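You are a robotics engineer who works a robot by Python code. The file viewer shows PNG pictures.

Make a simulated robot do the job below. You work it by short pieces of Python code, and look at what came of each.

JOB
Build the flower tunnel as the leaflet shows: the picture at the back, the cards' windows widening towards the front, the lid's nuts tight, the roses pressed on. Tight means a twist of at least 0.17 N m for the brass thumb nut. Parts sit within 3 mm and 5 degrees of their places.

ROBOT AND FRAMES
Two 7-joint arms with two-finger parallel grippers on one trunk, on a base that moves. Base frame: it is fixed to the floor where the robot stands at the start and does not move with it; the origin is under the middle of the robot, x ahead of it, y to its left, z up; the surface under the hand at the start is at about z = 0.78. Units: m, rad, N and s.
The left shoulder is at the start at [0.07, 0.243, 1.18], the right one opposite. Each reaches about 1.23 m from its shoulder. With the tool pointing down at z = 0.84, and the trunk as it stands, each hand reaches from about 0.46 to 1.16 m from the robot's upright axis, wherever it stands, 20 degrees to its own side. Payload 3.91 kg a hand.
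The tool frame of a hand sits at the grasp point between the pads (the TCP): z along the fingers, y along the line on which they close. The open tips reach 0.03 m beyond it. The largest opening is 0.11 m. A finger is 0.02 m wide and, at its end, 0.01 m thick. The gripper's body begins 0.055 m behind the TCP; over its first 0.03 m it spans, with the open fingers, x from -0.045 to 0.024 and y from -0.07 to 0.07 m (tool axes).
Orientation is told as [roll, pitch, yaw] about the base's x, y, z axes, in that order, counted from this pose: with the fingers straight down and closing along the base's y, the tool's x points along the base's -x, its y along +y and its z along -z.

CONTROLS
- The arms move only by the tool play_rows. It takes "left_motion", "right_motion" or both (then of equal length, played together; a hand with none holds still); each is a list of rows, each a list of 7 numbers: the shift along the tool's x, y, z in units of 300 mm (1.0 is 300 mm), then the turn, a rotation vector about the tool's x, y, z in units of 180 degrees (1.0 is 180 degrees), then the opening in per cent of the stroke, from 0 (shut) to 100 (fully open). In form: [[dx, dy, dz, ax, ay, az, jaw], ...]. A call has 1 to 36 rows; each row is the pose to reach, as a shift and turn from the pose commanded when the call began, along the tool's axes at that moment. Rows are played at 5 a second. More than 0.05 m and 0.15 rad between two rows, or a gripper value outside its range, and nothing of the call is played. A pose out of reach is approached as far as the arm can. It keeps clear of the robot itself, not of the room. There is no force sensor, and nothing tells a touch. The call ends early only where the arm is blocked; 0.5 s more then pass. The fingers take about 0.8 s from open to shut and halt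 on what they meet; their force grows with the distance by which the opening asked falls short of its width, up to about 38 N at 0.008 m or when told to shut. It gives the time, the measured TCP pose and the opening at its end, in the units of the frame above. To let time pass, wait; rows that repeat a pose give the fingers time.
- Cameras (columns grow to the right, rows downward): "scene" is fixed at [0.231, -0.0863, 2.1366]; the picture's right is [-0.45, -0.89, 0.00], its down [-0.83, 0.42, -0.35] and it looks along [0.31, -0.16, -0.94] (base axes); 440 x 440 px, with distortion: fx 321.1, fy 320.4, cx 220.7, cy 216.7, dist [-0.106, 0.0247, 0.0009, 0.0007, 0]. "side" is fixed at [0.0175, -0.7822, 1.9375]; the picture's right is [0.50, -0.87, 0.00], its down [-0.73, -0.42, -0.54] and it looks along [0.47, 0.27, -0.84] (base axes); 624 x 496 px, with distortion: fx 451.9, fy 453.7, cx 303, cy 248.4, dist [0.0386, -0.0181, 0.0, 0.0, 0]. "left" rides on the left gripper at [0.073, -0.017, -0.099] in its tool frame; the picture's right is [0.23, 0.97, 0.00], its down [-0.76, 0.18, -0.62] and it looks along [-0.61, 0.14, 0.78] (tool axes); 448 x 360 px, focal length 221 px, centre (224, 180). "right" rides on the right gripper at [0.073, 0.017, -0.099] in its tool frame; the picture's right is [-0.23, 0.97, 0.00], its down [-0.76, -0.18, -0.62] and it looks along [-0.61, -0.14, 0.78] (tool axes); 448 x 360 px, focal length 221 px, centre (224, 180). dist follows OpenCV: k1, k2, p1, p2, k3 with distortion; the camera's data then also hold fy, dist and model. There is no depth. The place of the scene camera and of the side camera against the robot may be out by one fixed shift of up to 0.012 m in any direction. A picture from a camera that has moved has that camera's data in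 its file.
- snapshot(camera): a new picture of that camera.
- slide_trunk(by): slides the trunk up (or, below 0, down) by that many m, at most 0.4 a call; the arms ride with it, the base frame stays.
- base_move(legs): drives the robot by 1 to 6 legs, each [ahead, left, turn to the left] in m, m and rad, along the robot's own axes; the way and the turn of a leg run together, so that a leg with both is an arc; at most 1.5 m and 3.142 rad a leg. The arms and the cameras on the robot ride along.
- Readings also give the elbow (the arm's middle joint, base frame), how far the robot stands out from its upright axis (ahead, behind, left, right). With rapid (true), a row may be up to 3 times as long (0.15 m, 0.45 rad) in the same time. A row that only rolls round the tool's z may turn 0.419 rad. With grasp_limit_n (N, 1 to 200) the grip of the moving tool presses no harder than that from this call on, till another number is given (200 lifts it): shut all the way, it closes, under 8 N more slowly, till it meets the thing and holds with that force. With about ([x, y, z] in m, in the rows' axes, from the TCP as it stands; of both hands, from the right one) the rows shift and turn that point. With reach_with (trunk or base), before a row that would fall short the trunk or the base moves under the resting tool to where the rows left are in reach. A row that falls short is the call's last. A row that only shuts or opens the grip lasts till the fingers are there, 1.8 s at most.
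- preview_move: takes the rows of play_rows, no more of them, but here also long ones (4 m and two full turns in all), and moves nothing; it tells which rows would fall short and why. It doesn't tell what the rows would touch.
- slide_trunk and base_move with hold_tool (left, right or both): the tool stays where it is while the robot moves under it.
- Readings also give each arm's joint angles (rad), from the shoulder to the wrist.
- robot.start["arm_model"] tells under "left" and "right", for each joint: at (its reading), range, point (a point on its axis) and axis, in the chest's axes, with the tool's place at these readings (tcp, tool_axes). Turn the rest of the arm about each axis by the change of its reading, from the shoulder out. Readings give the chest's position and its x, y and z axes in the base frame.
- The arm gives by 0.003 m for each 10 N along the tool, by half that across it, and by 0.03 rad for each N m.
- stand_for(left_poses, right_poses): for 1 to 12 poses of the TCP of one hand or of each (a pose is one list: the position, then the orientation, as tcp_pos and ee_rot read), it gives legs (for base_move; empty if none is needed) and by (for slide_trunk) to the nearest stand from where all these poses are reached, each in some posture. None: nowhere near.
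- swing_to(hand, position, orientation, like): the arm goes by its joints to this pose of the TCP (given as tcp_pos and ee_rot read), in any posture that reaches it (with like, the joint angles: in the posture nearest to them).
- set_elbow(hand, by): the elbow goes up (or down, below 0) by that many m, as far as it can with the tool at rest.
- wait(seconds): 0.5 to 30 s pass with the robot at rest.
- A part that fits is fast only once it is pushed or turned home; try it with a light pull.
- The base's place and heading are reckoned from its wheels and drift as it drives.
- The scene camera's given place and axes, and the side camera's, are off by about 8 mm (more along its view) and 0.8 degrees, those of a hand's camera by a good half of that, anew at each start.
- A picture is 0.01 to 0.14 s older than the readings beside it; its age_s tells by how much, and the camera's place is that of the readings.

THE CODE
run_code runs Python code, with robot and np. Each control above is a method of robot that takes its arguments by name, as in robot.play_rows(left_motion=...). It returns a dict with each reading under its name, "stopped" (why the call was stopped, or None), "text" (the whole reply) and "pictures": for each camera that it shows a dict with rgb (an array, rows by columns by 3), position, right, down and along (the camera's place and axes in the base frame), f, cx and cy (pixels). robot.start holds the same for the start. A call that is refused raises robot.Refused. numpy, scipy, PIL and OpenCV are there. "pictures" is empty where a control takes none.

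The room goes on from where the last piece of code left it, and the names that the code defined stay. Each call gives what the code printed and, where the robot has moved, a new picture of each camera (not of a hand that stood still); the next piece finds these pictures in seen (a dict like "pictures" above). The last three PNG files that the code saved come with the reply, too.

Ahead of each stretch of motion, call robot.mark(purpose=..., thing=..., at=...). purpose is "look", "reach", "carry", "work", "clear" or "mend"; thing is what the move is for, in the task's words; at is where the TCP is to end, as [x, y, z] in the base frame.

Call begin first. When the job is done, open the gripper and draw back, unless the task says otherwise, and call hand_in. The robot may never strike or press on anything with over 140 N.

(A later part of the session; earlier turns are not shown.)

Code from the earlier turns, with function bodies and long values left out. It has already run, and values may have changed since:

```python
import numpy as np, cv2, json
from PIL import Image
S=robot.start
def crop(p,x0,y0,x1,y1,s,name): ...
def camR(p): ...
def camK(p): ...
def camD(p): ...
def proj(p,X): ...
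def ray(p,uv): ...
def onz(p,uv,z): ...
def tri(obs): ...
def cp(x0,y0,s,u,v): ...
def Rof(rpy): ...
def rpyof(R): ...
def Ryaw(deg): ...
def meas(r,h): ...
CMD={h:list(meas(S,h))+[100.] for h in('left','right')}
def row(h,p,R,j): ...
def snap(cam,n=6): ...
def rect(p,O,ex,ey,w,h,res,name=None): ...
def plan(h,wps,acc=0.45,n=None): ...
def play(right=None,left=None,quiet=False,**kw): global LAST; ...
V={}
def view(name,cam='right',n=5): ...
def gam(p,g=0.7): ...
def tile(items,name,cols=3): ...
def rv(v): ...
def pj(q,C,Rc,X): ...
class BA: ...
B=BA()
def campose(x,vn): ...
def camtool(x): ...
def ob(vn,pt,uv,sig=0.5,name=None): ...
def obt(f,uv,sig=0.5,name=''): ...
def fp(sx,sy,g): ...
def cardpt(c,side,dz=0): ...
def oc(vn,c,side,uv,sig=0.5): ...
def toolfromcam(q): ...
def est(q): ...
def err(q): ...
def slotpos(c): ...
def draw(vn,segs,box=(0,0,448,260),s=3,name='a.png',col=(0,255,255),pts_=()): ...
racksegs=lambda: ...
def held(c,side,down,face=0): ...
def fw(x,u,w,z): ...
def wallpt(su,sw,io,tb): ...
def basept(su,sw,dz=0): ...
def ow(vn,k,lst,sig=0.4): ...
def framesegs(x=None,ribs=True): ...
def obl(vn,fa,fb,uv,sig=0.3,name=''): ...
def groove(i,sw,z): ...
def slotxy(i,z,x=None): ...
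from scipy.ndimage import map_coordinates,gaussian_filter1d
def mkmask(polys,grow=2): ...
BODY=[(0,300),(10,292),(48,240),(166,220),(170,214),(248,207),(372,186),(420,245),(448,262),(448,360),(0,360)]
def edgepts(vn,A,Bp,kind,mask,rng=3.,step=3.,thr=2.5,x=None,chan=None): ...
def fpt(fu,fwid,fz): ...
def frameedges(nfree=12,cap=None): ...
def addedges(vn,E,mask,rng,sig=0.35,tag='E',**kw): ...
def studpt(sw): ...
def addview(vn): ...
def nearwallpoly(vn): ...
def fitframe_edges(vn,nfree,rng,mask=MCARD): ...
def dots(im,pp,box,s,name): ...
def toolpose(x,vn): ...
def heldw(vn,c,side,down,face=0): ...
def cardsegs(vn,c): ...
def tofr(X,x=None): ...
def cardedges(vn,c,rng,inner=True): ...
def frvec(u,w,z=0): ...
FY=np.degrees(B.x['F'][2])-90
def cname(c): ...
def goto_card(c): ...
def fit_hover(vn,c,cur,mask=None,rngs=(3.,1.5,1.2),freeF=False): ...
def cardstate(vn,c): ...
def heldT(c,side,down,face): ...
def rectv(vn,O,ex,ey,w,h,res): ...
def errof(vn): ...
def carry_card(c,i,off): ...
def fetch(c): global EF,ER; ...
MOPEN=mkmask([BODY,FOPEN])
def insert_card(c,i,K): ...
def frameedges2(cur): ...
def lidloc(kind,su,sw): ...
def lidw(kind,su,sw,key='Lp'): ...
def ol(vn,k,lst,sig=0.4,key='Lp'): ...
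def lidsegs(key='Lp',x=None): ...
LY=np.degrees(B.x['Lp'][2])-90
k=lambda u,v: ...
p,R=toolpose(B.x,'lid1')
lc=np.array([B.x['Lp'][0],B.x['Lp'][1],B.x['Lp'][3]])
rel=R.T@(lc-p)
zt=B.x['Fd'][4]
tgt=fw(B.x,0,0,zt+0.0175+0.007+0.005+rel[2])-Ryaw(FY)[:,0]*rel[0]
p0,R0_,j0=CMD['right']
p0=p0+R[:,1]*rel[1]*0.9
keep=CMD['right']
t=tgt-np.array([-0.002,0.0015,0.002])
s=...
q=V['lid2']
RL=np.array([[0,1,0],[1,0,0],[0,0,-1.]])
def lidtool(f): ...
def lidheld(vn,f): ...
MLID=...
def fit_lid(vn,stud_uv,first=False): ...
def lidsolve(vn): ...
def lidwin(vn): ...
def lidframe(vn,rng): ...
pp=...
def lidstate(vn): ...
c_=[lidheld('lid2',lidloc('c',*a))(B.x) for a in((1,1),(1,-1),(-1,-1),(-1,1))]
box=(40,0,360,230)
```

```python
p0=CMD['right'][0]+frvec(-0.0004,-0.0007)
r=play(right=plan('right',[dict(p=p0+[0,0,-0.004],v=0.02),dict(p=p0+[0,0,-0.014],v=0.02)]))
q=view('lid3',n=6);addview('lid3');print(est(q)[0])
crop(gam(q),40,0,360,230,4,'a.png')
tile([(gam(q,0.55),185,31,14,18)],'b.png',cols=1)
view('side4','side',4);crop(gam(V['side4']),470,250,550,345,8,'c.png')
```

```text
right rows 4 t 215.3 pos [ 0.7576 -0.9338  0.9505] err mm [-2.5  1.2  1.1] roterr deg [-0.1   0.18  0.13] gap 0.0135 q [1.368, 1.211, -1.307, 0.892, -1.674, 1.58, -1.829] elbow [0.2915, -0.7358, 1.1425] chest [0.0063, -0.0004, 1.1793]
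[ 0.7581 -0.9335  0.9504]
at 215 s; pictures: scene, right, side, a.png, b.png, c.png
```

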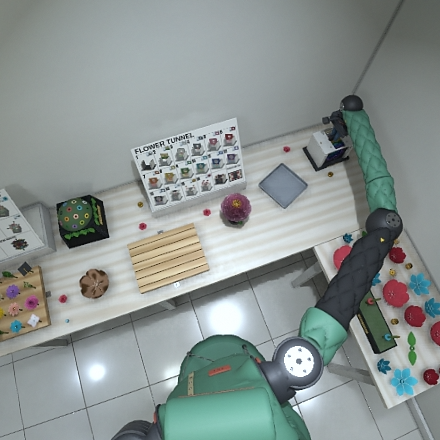

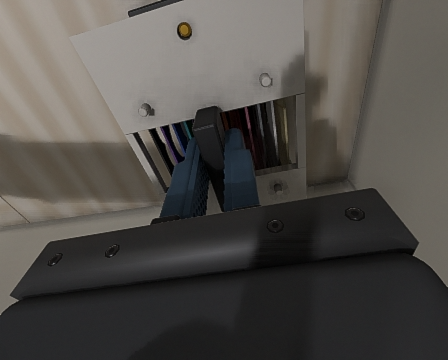

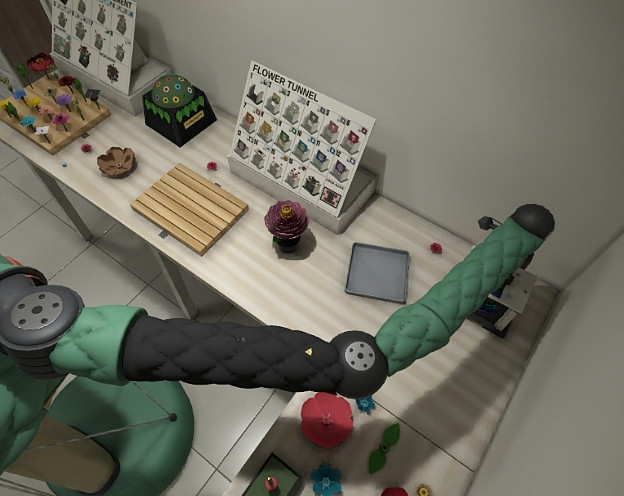

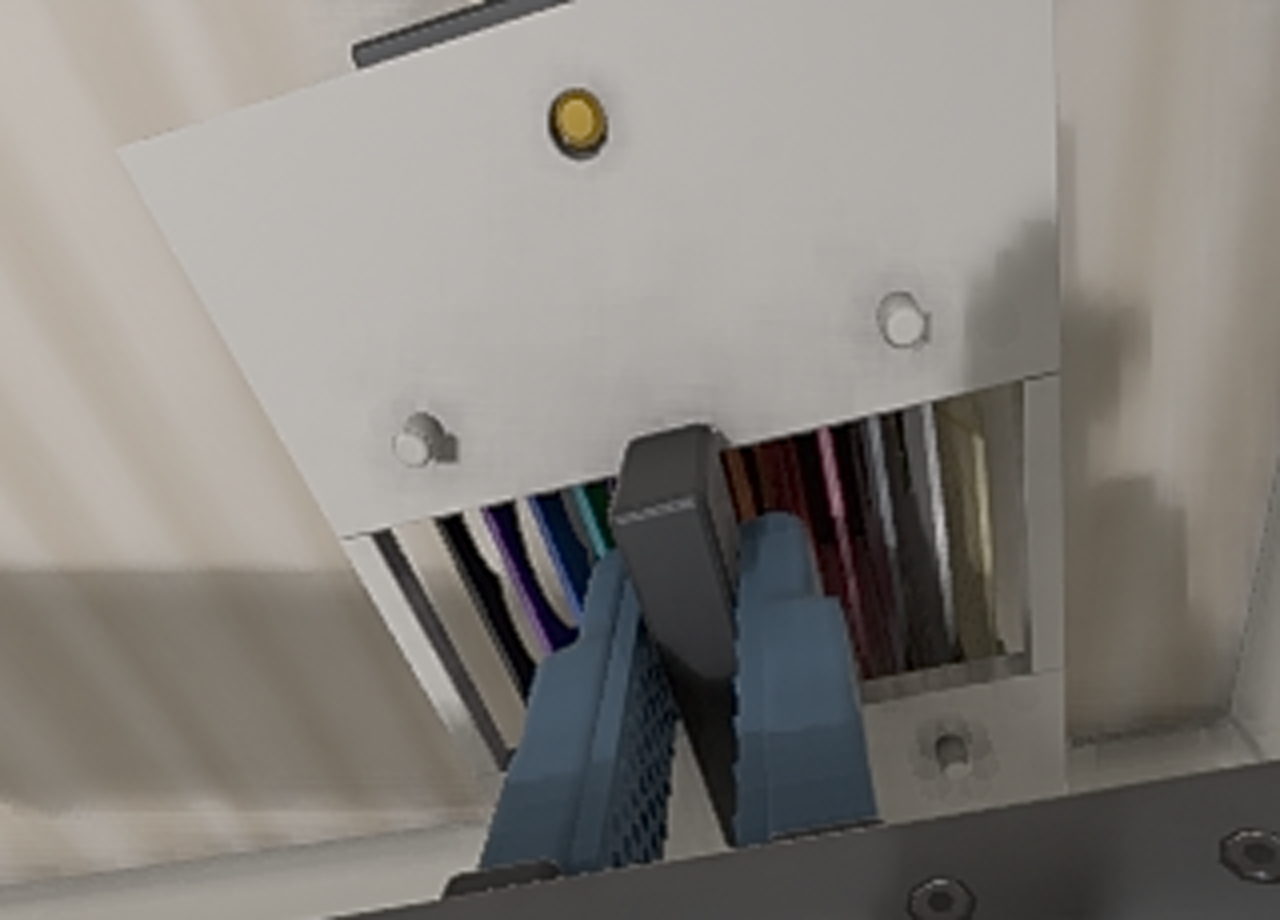

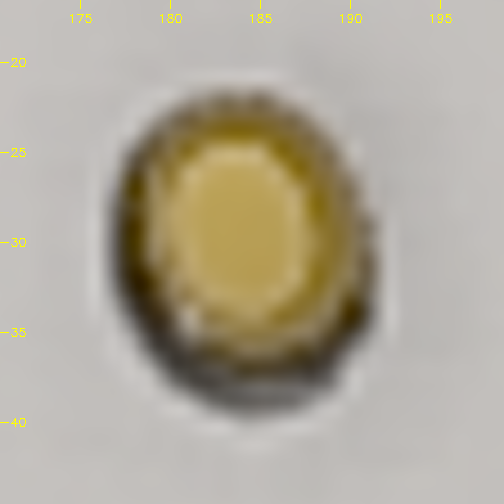

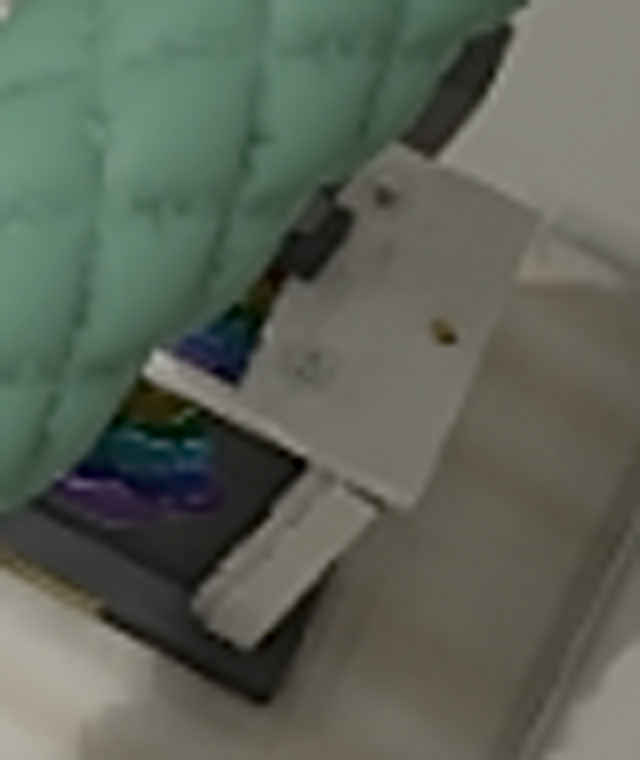

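```python
p0=CMD['right'][0]+frvec(0.0001,0.0003)
r=play(right=plan('right',[dict(p=p0+[0,0,-0.013],v=0.025)]))
q=view('lid4',n=4);addview('lid4');print(est(q)[0],est(q)[0][2]-B.x['Lh'][2]-B.x['Fd'][4])
crop(gam(q),40,0,360,230,3,'a.png')
robot.mark(purpose='clear',thing='lid',at=[0.758,-0.933,1.0])
r=play(right=[(CMD['right'][0],CMD['right'][1],36.)])
q=view('lid5',n=6);addview('lid5');print(est(q)[0])
crop(gam(q),40,0,360,230,4,'b.png')
```

```text
right rows 3 t 216.2 pos [ 0.758  -0.9323  0.9443] err mm [-2.2  2.4  7.9] roterr deg [-0.06 -0.05 -0.04] gap 0.0135 q [1.356, 1.208, -1.307, 0.885, -1.67, 1.567, -1.831] elbow [0.2952, -0.7359, 1.1411] chest [0.0067, 0.0007, 1.1802]
[ 0.7584 -0.9329  0.9444] 0.008806445440103006
right rows 1 t 217.0 pos [ 0.7564 -0.934   0.9396] err mm [-3.8  0.7  3.2] roterr deg [-0.06 -0.05 -0.04] gap 0.0394 q [1.351, 1.21, -1.307, 0.89, -1.667, 1.56, -1.827] elbow [0.2918, -0.736, 1.1398] chest [0.0067, 0.0001, 1.179]
[ 0.7568 -0.9327  0.9397]
at 217 s; pictures: scene, right, side, a.png, b.png
```

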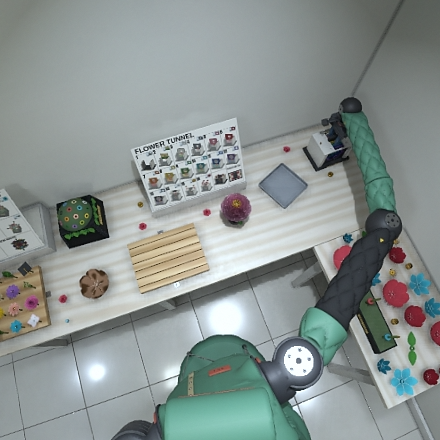

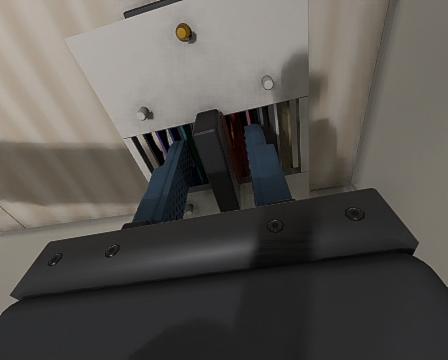

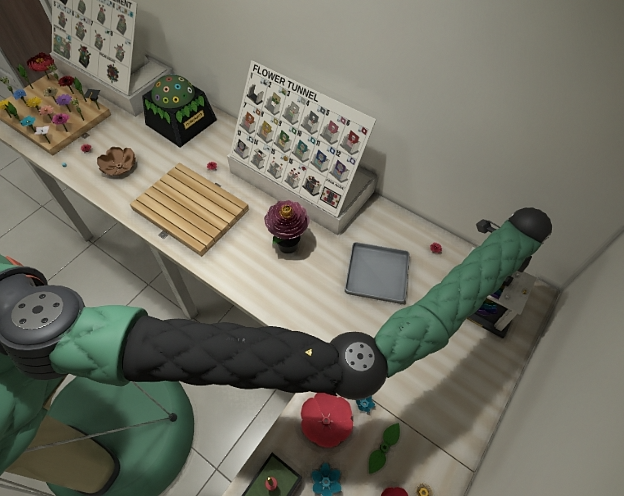

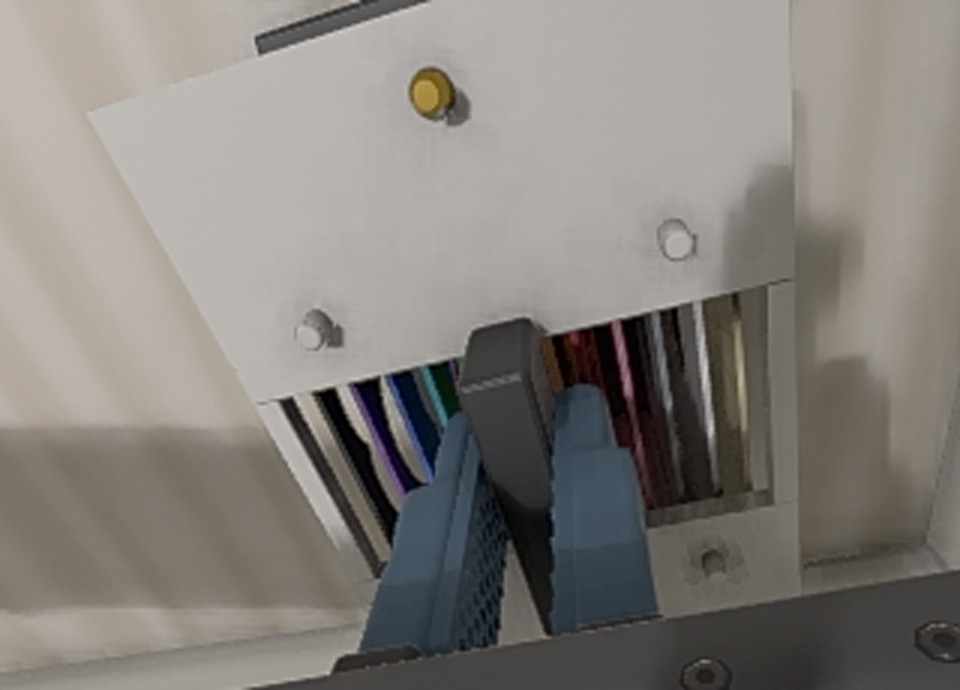

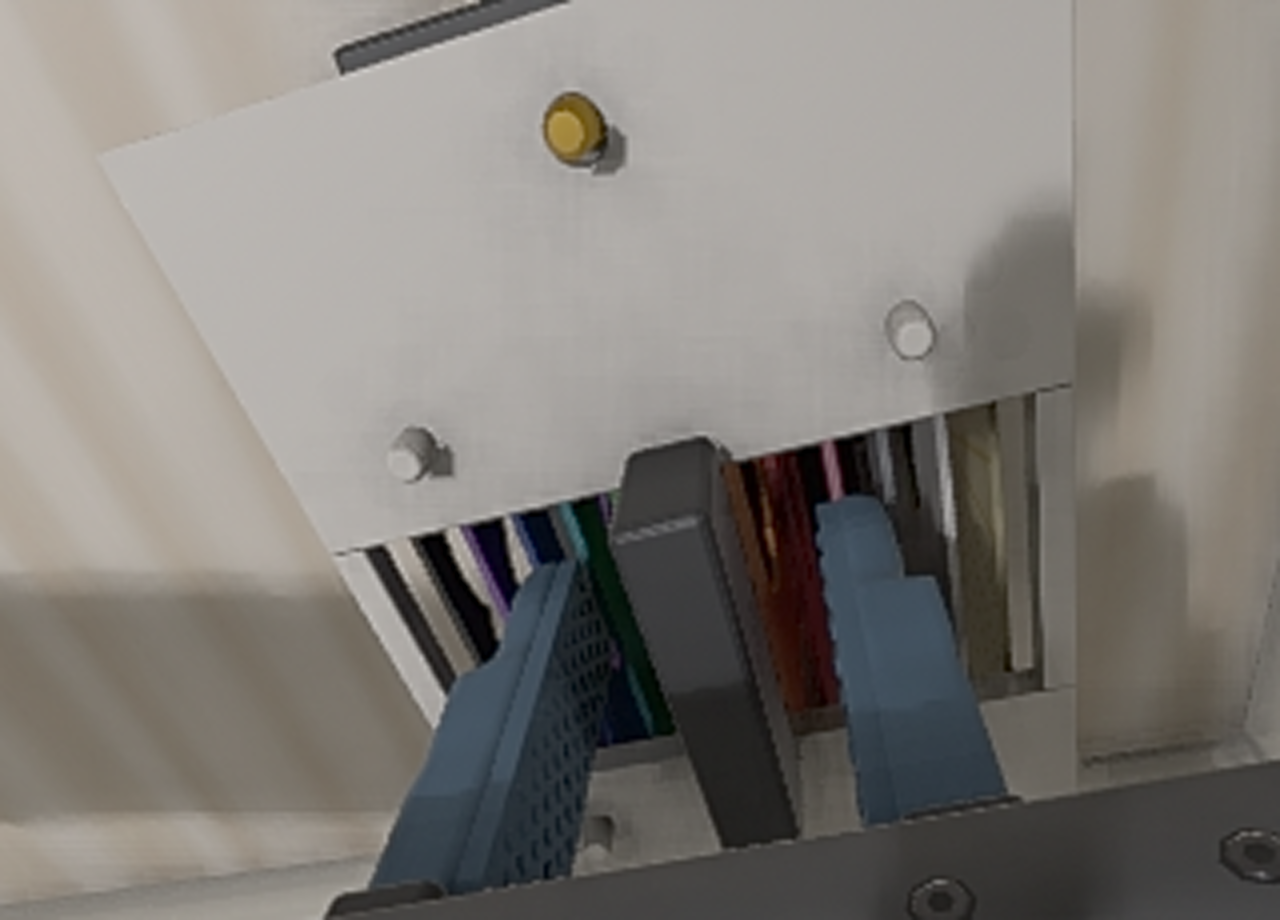

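```python
tile([(gam(V['f5']),60,97,22,11),(gam(V['o_black']),152,69,22,11),(gam(V['r3']),426,76,22,11),(gam(V['g_dgrey']),388,64,26,9)[:3]+(22,11),(gam(V['r3']),315,87,22,11),(gam(V['g_yellow']),287,194,22,11)],'a.png')
def onzv(vn,uv,z):
    C,Rc=campose(B.x,vn);q=dict(V[vn]);q['position']=C;q['right'],q['down'],q['along']=Rc
    return onz(q,uv,z)
crop(gam(V['h_black_v']),0,120,448,220,3,'b.png')
crop(gam(V['side0']),170,0,260,110,9,'c.png')
```

```text
at 217 s; pictures: a.png, b.png, c.png
```

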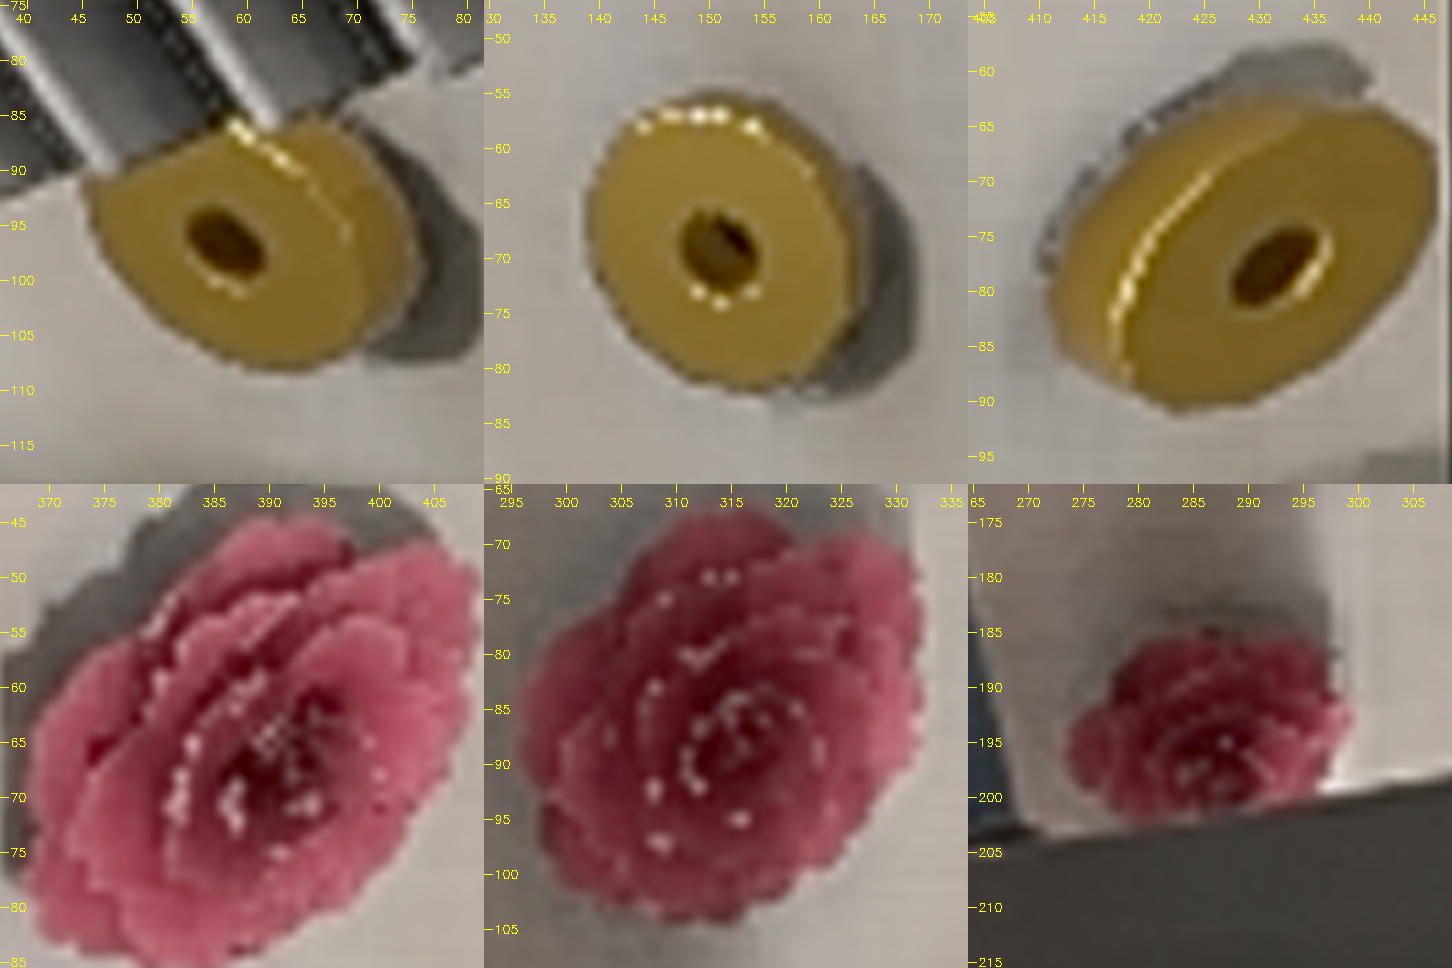

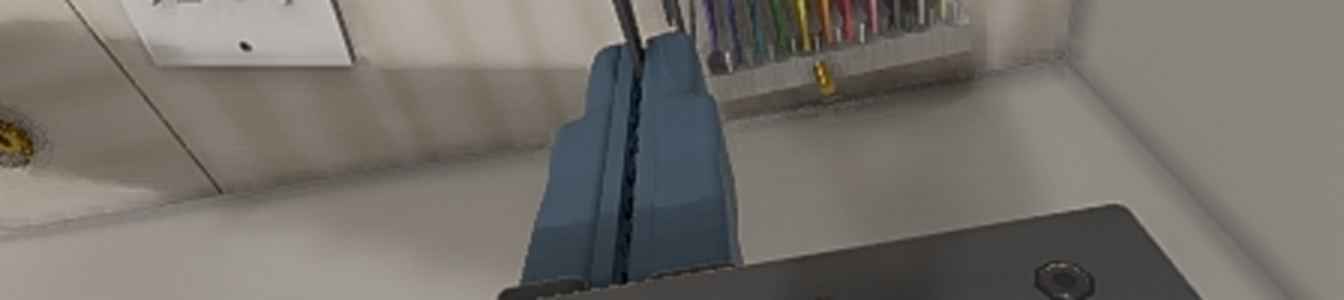

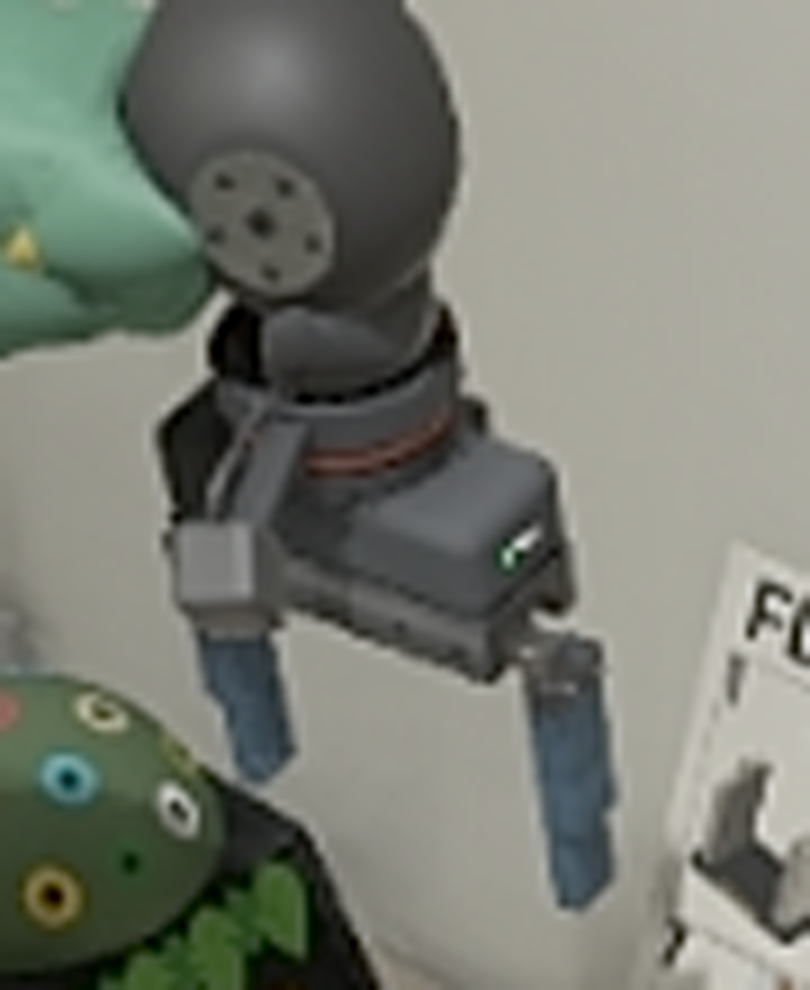

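```python
from scipy.spatial import ConvexHull
def hulldist(P2,U):
    h=ConvexHull(P2);E=h.equations
    return (U@E[:,:2].T+E[:,2]).max(1)
TH=np.linspace(0,2*np.pi,72,endpoint=False);CIRC=np.c_[np.cos(TH),np.sin(TH),0*TH]
def cylpts(top,r,h,R=np.eye(3)): return np.vstack([top+(CIRC*r)@R.T,top+(CIRC*r-[0,0,h])@R.T])
def silpts(q,P2,chan,mask=None,rng=2.5,n=48,thr=3.):
    hl=P2[ConvexHull(P2).vertices];c=hl.mean(0);g=q['f32']@np.array(chan,float);out=[]
    cl=np.vstack([hl,hl[:1]]);L=np.r_[0,np.cumsum(np.linalg.norm(np.diff(cl,axis=0),axis=1))];s=np.arange(-rng-2.5,rng+2.51,0.1)
    at=lambda t:np.array([np.interp(t%L[-1],L,cl[:,0]),np.interp(t%L[-1],L,cl[:,1])])
    for t in np.linspace(0,L[-1],n,endpoint=False):
        p=at(t);d=at(t+1.5)-at(t-1.5);d/=np.linalg.norm(d);nn=np.array([d[1],-d[0]]);nn*=np.sign(nn@(p-c))
        if p.min()<3 or p[0]>g.shape[1]-3 or p[1]>g.shape[0]-4: continue
        if mask is not None and mask[int(round(p[1])),int(round(p[0]))]: continue
        PP=p+s[:,None,None]*nn+np.linspace(-.8,.8,3)[None,:,None]*d
        pr=map_coordinates(g,[PP[...,1],PP[...,0]],order=1,mode='nearest').mean(1);rr=-gaussian_filter1d(pr,6,order=1)*10
        i=np.argmax(np.where(np.abs(s)<=rng,rr,-1e9))
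        if rr[i]>thr and abs(s[i])<rng-.15: out.append(p+nn*s[i])
    return np.array(out).reshape(-1,2)
YEL=[0.6,0.4,-1.]
B.par('nutD',[0.012,0.01])
def obnut(vn,key,mask=None,rng=2.5):
    addview(vn);B.obs=[o for o in B.obs if o[0]!=f'{vn}:sil{key}']
    f=lambda x:pj(V[vn],*campose(x,vn),cylpts(x[key],*x['nutD']))
    U=silpts(V[vn],f(B.x),YEL,mask,rng)
    B.obs.append((f'{vn}:sil{key}',lambda x:hulldist(f(x),U)/(0.3*max(1,len(U)/8)**.5)));return U
nv=['h_pink_v','h_red_v','h_yellow_v','h_teal_v','h_blue_v','h_purple_v','h_lgrey_v']
ob('r3','nutL',(431.3,77.6),0.4)
for it in range(2):
    for vn in nv: obnut(vn,'nutR')
    for vn in('r2','r3'): obnut(vn,'nutL',rng=3.5 if it==0 else 2)
    B.solve(free=['nutR','nutL','nutD','n_r2','n_r3'],obs=[o for o in B.obs if 'nut' in o[0] or o[0].startswith(('r2:','r3:'))])
B.show('nutR','nutL','nutD')
ZT=B.x['nutR'][2]-B.x['nutD'][1];print('table',ZT)
Wl=onzv('h_black_v',[cp(0,120,3,*u) for u in((5,236),(222,192),(500,150),(800,110),(1063,62))],0.779);print(Wl,np.array([tofr(w) for w in Wl]))
print('studs',studpt(1)(B.x),studpt(-1)(B.x))
```

```text
it 6 rms 0.41 n 474
it 4 rms 0.41 n 477
  big left0:nutL [ 2.6 -0.4]
nutR [ 0.64843 -0.8909   0.79008] +- [0.00032 0.00009 0.00084]
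nutL [ 0.90721 -0.01924  0.79698] +- [0.00108 0.00081 0.00176]
nutD [0.01135 0.00728] +- [0.00007 0.0004 ]
table 0.7828011869052203
[[ 0.1472 -1.0396  0.779 ]
 [ 0.3347 -1.0551  0.779 ]
 [ 0.5417 -1.0835  0.779 ]
 [ 0.7426 -1.1152  0.779 ]
 [ 0.9042 -1.131   0.779 ]] [[-0.6018 -0.1456 -0.1239]
 [-0.4137 -0.1473 -0.1239]
 [-0.2053 -0.1604 -0.1239]
 [-0.0026 -0.1772 -0.1239]
 [ 0.1598 -0.1811 -0.1239]]
studs [ 0.7636 -0.8647  0.9204] [ 0.7527 -1.0125  0.9204]
at 217 s; pictures: none, as the robot has not moved
```

```python
B.par('ztab',[0.78])
def lidbot(su,sw):
    f=lidw('c',su,sw)
    return lambda x:np.r_[f(x)[:2],x['ztab'][0]]
for vn in('h_black_v','h_purple_v','h_blue_v','h_pink_v','o_black','o_teal','o_red'):
    if vn.startswith('o_') and vn!='o_red': fit_hover(vn,None,0 if vn=='o_black' else 3,MOPEN,rngs=(4.,3.,1.5,1.2))
    a,b=lidw('c',1,1)(B.x),lidw('c',1,-1)(B.x);C,Rc=campose(B.x,vn);out=[]
    for z0,kind in((a[2],'s'),(0.7805,'s')):
        A=a*0.85+b*0.15;Bq=a*0.3+b*0.7;A[2]=Bq[2]=z0
        u=edgepts(vn,A,Bq,kind,None,1.6)
        q=dict(V[vn]);q['position']=C;q['right'],q['down'],q['along']=Rc;d=ray(q,u)
        nrm=rv([0,0,B.x['Lp'][2]])[:,0];t=((a-C)@nrm)/(d@nrm);out.append(np.median((C+d*t[:,None])[:,2]))
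    print(vn,np.round(out,4),round(out[0]-out[1],4))
B.par('Lf',[B.x['F'][0],B.x['F'][1],B.x['F'][2],0.9115],[0.0005,0.0005,0.005,0.002])
k=lambda u,v:cp(40,0,4,u,v)
ol('lid5',k,[(('c',-1,1),(98,156))],0.5,key='Lf')
for a,uv in[(('pt',-1,1),(405,463)),(('pt',1,1),(913,338))]: ob('lid5',lidw(*a,key='Lf'),k(*uv),0.4,name='peg'+str(a))
ob('lid5',studpt(1),k(566,133),0.4,name='stud')
addedges('lid5',[(n,lidw(*a,key='Lf'),lidw(*b,key='Lf'),'s') for n,a,b in[('fr',('c',-1,1),('c',-1,-1)),('bk',('c',1,1),('c',1,-1)),('nr',('c',-1,1),('c',1,1))]],mkmask([BODY,[(120,225),(150,160),(190,135),(260,120),(300,210)]]),4.,tag='El',thr=4)
ob('lid5',basept(-1,1),k(335,53),0.5,name='basecorner')
B.solve(free=['n_lid5','Lf'],obs=[o for o in B.obs if o[0].startswith('lid5:')]);B.show('Lf','n_lid5')
draw('lid5',lidsegs('Lf'),box=(40,0,360,230),s=3);
```

```text
Traceback (most recent call last):
  File "code60", line 12, in <module>
    q=dict(V[vn]);q['position']=C;q['right'],q['down'],q['along']=Rc;d=ray(q,u)
                                                                       ~~~^^^^^
  File "code4", line 13, in ray
    n=cv2.undistortPointsIter(np.array(uv,float).reshape(-1,1,2),camK(p),camD(p),None,None,(3,50,1e-9)).reshape(-1,2)
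      ~~~~~~~~~~~~~~~~~~~~~~~^^^^^^^^^^^^^^^^^^^^^^^^^^^^^^^^^^^^^^^^^^^^^^^^^^^^^^^^^^^^^^^^^^^^^^^^^^
cv2.error: OpenCV(4.12.0) /io/opencv/modules/calib3d/src/undistort.dispatch.cpp:347: error: (-215:Assertion failed) CV_IS_MAT(_src) && CV_IS_MAT(_dst) && (_src->rows == 1 || _src->cols == 1) && (_dst->rows == 1 || _dst->cols == 1) && _src->cols + _src->rows - 1 == _dst->rows + _dst->cols - 1 && (CV_MAT_TYPE(_src->type) == CV_32FC2 || CV_MAT_TYPE(_src->type) == CV_64FC2) && (CV_MAT_TYPE(_dst->type) == CV_32FC2 || CV_MAT_TYPE(_dst->type) == CV_64FC2) in function 'cvUndistortPointsInternal'
at 217 s; pictures: none, as the robot has not moved
```

```python
def camq(vn):
    C,Rc=campose(B.x,vn);q=dict(V[vn]);q['position']=C;q['right'],q['down'],q['along']=Rc;return q
for vn in('h_black_v','h_purple_v','h_blue_v','h_pink_v','h_red_v','o_red'):
    a,b=lidw('c',1,1)(B.x),lidw('c',1,-1)(B.x);q=camq(vn);C=q['position'];out=[]
    for z0,kind in((0.7845,'+'),(0.7825,'-')):
        A=a*0.85+b*0.15;Bq=a*0.3+b*0.7;A[2]=Bq[2]=z0
        u=edgepts(vn,A,Bq,kind,None,4.)
        if len(u)==0: out.append(np.nan);continue
        d=ray(q,u);nrm=rv([0,0,B.x['Lp'][2]])[:,0];t=((a-C)@nrm)/(d@nrm);out.append(np.median((C+d*t[:,None])[:,2]))
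    print(vn,np.round(out,4),round(out[0]-out[1],4))
B.par('Lf',[B.x['F'][0],B.x['F'][1],B.x['F'][2],0.9115],[0.0005,0.0005,0.005,0.002])
k=lambda u,v:cp(40,0,4,u,v)
ol('lid5',k,[(('c',-1,1),(98,156))],0.5,key='Lf')
for a,uv in[(('pt',-1,1),(405,463)),(('pt',1,1),(913,338))]: ob('lid5',lidw(*a,key='Lf'),k(*uv),0.4,name='peg'+str(a))
ob('lid5',studpt(1),k(566,133),0.4,name='stud')
ob('lid5',basept(-1,1),k(335,53),0.5,name='basecorner')
B.solve(free=['n_lid5','Lf'],obs=[o for o in B.obs if o[0].startswith('lid5:')])
def lidedges(key='Lf'): return [(n,lidw(*a,key=key),lidw(*b,key=key),'s') for n,a,b in[('fr',('c',-1,1),('c',-1,-1)),('bk',('c',1,1),('c',1,-1)),('nr',('c',-1,1),('c',1,1)),('fa',('c',-1,-1),('c',1,-1))]]
addedges('lid5',lidedges(),mkmask([BODY,[(120,225),(150,160),(190,135),(260,120),(300,210)]]),2.,tag='El',thr=4)
B.solve(free=['n_lid5','Lf'],obs=[o for o in B.obs if o[0].startswith('lid5:')]);B.show('Lf','n_lid5')
draw('lid5',lidsegs('Lf'),box=(40,0,360,230),s=3);
```

```text
h_black_v [0.7857 0.7786] 0.0071
h_purple_v [0.7853 0.7783] 0.007
h_blue_v [0.7856 0.7785] 0.0071
h_pink_v [0.7853 0.778 ] 0.0072
h_red_v [0.7854 0.7783] 0.0071
o_red [0.786  0.7785] 0.0075
it 5 rms 0.62 n 10
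it 3 rms 0.28 n 154
Lf [ 0.75787 -0.93863 -0.0726   0.91231] +- [0.00025 0.00015 0.00226 0.00076]
n_lid5 [ 0.00159  0.0012  -0.0001   0.00102 -0.00022  0.00023] +- [0.00159 0.00167 0.00175 0.0003  0.00025 0.00075]
at 217 s; pictures: a.png
```

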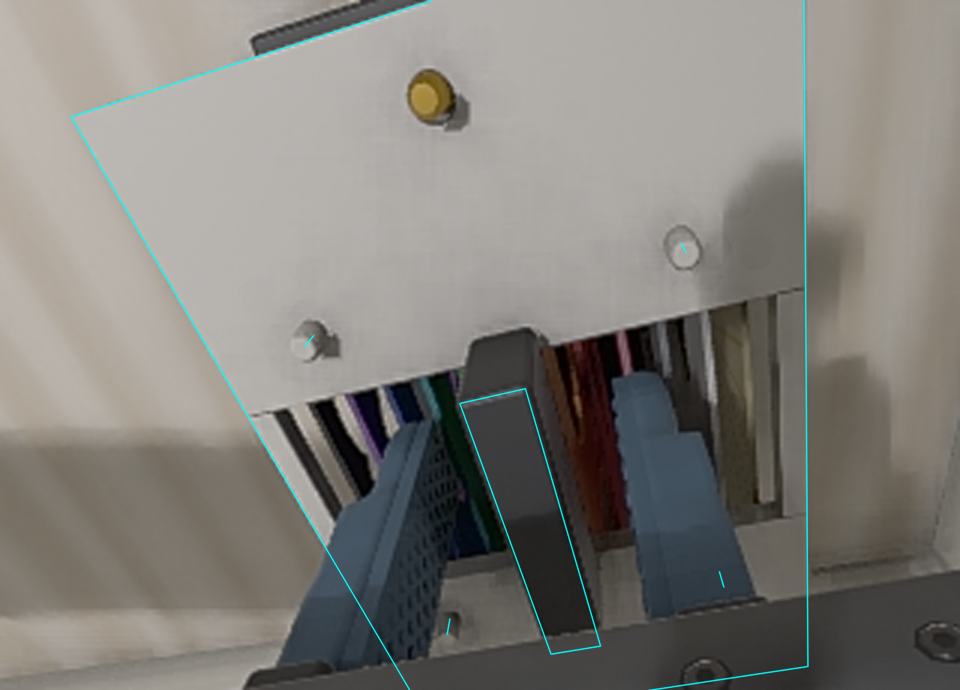

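```python
print(tofr(B.x['nutR']))
def boxsegs(p,R,x0,x1,y0,y1,z0,z1):
    c=lambda x,y,z:p+R@np.array([x,y,z]);S_=[]
    for z in(z0,z1): S_+=[(c(x0,y0,z),c(x1,y0,z)),(c(x1,y0,z),c(x1,y1,z)),(c(x1,y1,z),c(x0,y1,z)),(c(x0,y1,z),c(x0,y0,z))]
    for x in(x0,x1):
        for y in(y0,y1): S_.append((c(x,y,z0),c(x,y,z1)))
    return S_
def gsegs(p,R,gap):
    return boxsegs(p,R,-0.045,0.024,-0.06,0.06,-0.055,-0.085)+boxsegs(p,R,-0.045,0.024,-0.06,0.06,-0.085,-0.115)+[(p+R@[0.01,s_*gap/2,0.03],p+R@[-0.01,s_*gap/2,0.03]) for s_ in(1,-1)]
p,R=meas(S,'left');a=draw('side0',gsegs(p,R,.11),box=(170,10,260,110),s=8,name=None);b=draw('scene0',gsegs(p,R,.11),box=(100,135,172,215),s=10,name=None)
Image.fromarray(np.hstack([a,b])).save('a.png')
view('scene5','scene',6);view('side5','side',6)
p,R=toolpose(B.x,'lid5');a=draw('scene5',gsegs(p,R,.04),box=(305,90,375,170),s=10,name=None)
p,R=toolpose(B.x,'f2');b=draw('side2',gsegs(p,R,.0),box=(490,165,590,265),s=8,name=None)
Image.fromarray(np.hstack([a,b])).save('b.png')
p,R=toolpose(B.x,'right0');a=draw('scene0',gsegs(p,R,.11),box=(295,145,365,215),s=10,name=None)
p,R=toolpose(B.x,'r1');b=draw('scene1',gsegs(p,R,.11),box=(160,180,230,250),s=10,name=None)
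Image.fromarray(np.hstack([a,b])).save('c.png')
```

```text
[-0.1129  0.0395 -0.1128]
at 217 s; pictures: a.png, b.png, c.png
```

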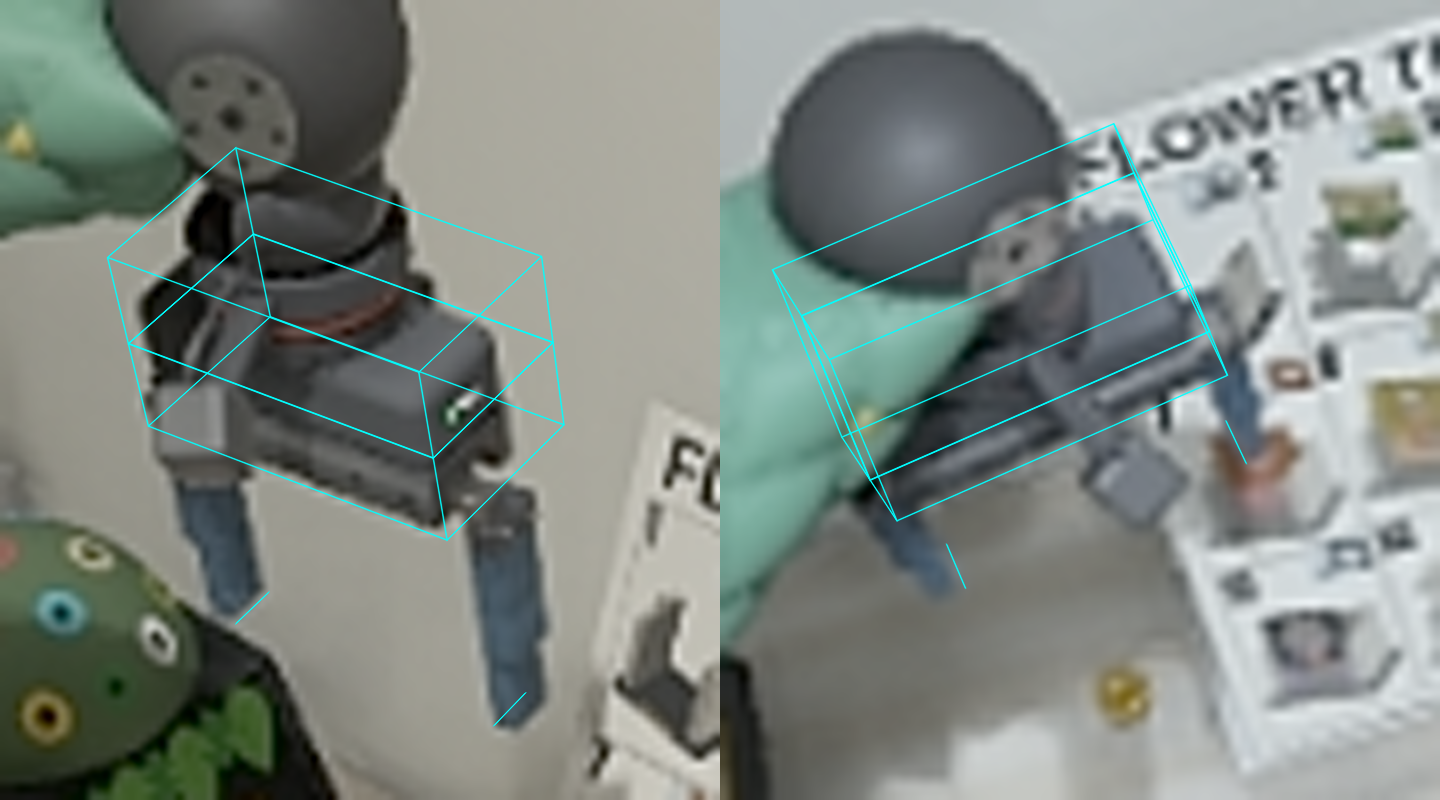

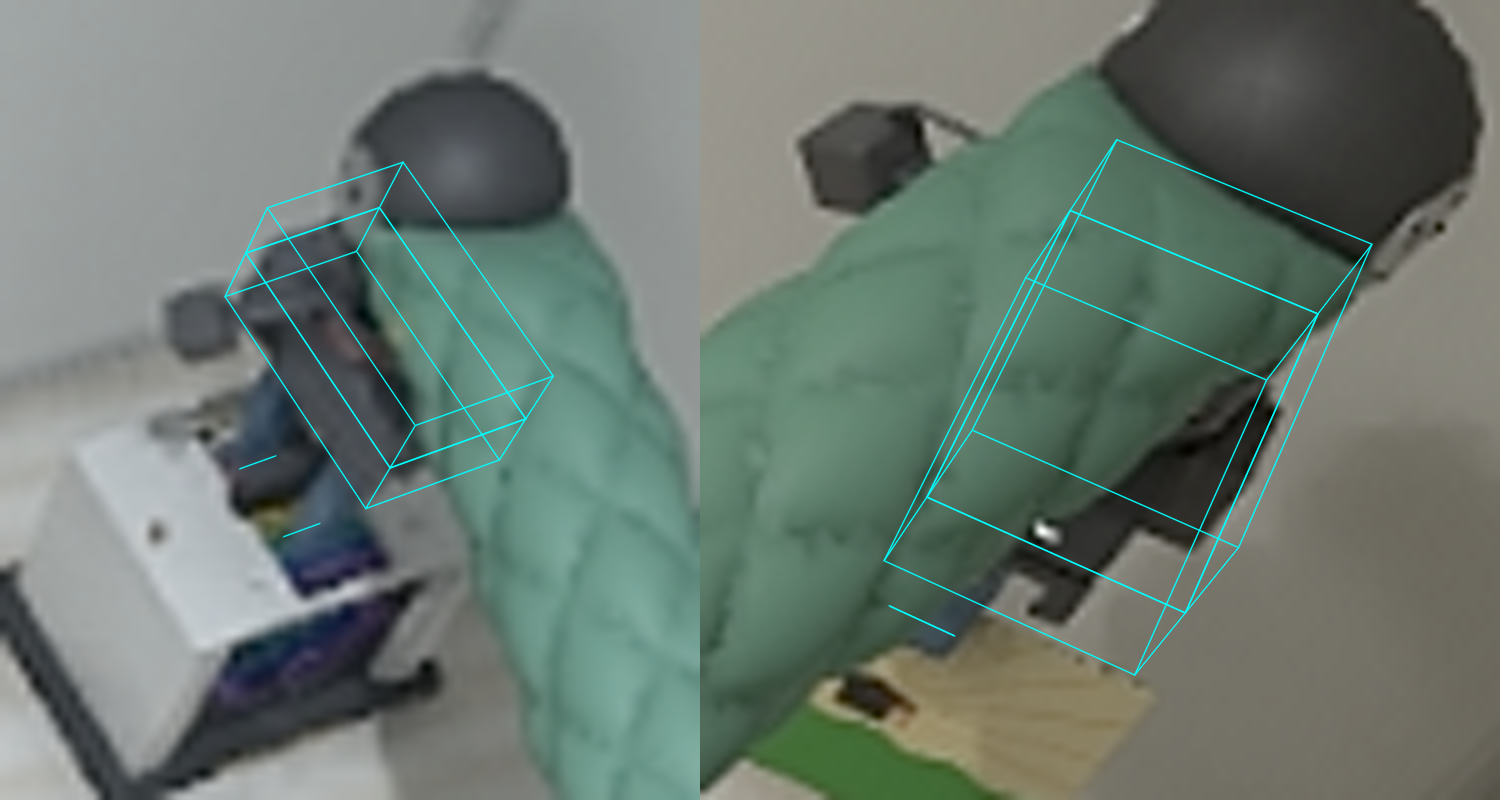

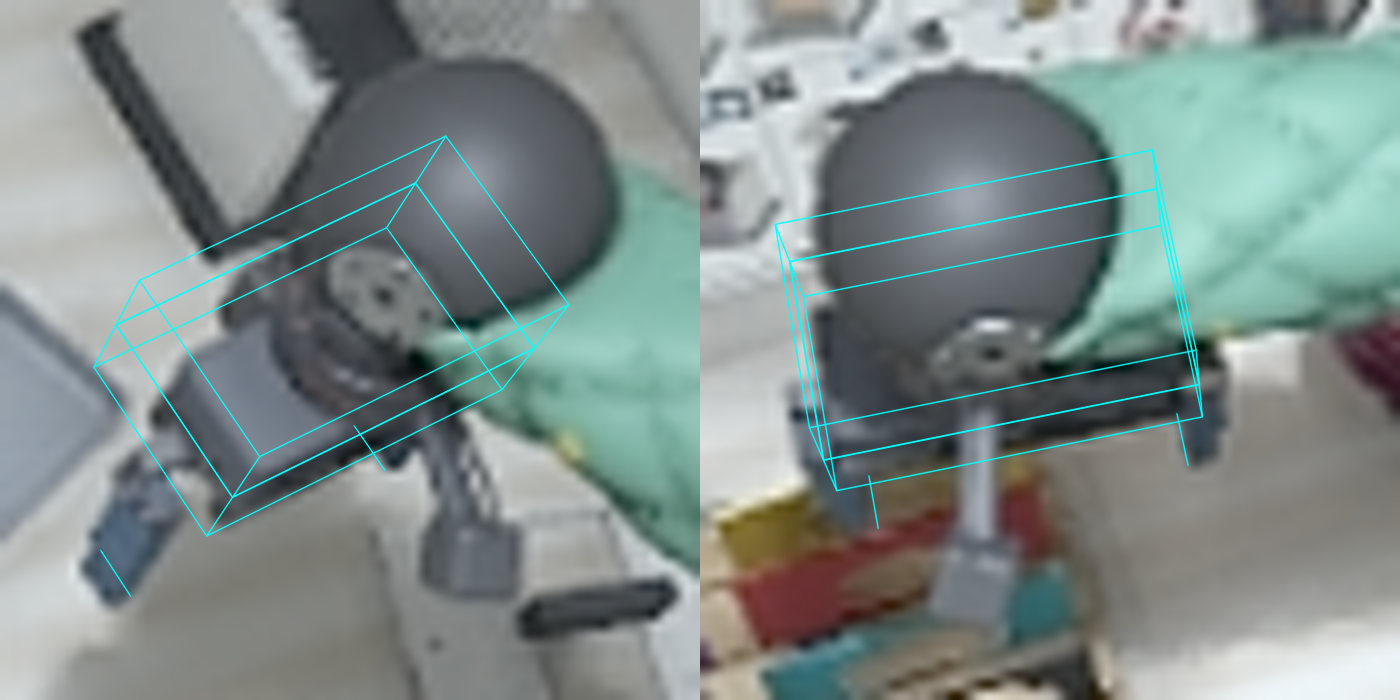

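```python
def toolray(vn,uv,p,R,ys):
    q=camq(vn);d=R.T@ray(q,uv)[0];c=R.T@(q['position']-p)
    return np.array([c+d*(y-c[1])/d[1] for y in ys])*1e3
p,R=toolpose(B.x,'f2')
for uv in((497,548),(583,415),(565,388),(440,530)): print(uv,toolray('side2',cp(490,165,8,*uv),p,R,[-0.035,-0.025,-0.015,0.015,0.025,0.035]).round(0).tolist())
p,R=meas(S,'left')
for uv in((436,285),(415,272)): print('side0',uv,toolray('side0',cp(170,10,8,*uv),p,R,[-0.035,-0.025,-0.015,0]).round(0).tolist())
p,R=toolpose(B.x,'right0')
for uv in((218,300),(235,330),(240,250),(280,228)): print('scene0',uv,toolray('scene0',cp(295,145,10,*uv),p,R,[0.035,0.025,0.015,0]).round(0).tolist())
crop(gam(V['side2'],0.5),520,190,580,255,14,'a.png');crop(gam(V['side4'],0.5),495,195,565,290,10,'b.png');crop(gam(V['scene0'],0.55),300,155,345,205,16,'c.png')
```

```text
(497, 548) [[-42.0, -35.0, -82.0], [-44.0, -25.0, -72.0], [-45.0, -15.0, -61.0], [-51.0, 15.0, -30.0], [-53.0, 25.0, -19.0], [-54.0, 35.0, -8.0]]
(583, 415) [[-38.0, -35.0, -138.0], [-40.0, -25.0, -129.0], [-42.0, -15.0, -119.0], [-47.0, 15.0, -89.0], [-48.0, 25.0, -79.0], [-50.0, 35.0, -70.0]]
(565, 388) [[-31.0, -35.0, -144.0], [-32.0, -25.0, -135.0], [-34.0, -15.0, -125.0], [-39.0, 15.0, -96.0], [-41.0, 25.0, -86.0], [-42.0, 35.0, -76.0]]
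(440, 530) [[-28.0, -35.0, -80.0], [-29.0, -25.0, -69.0], [-31.0, -15.0, -59.0], [-36.0, 15.0, -27.0], [-37.0, 25.0, -16.0], [-39.0, 35.0, -6.0]]
side0 (436, 285) [[-21.0, -35.0, -111.0], [-33.0, -25.0, -101.0], [-45.0, -15.0, -91.0], [-63.0, 0.0, -76.0]]
side0 (415, 272) [[-12.0, -35.0, -120.0], [-24.0, -25.0, -110.0], [-36.0, -15.0, -101.0], [-53.0, 0.0, -86.0]]
scene0 (218, 300) [[-31.0, 35.0, -104.0], [-37.0, 25.0, -85.0], [-43.0, 15.0, -67.0], [-52.0, 0.0, -40.0]]
scene0 (235, 330) [[-20.0, 35.0, -102.0], [-26.0, 25.0, -83.0], [-32.0, 15.0, -65.0], [-41.0, 0.0, -38.0]]
scene0 (240, 250) [[-33.0, 35.0, -133.0], [-39.0, 25.0, -115.0], [-45.0, 15.0, -98.0], [-54.0, 0.0, -71.0]]
scene0 (280, 228) [[-25.0, 35.0, -160.0], [-31.0, 25.0, -143.0], [-37.0, 15.0, -126.0], [-46.0, 0.0, -100.0]]
at 217 s; pictures: a.png, b.png, c.png
```

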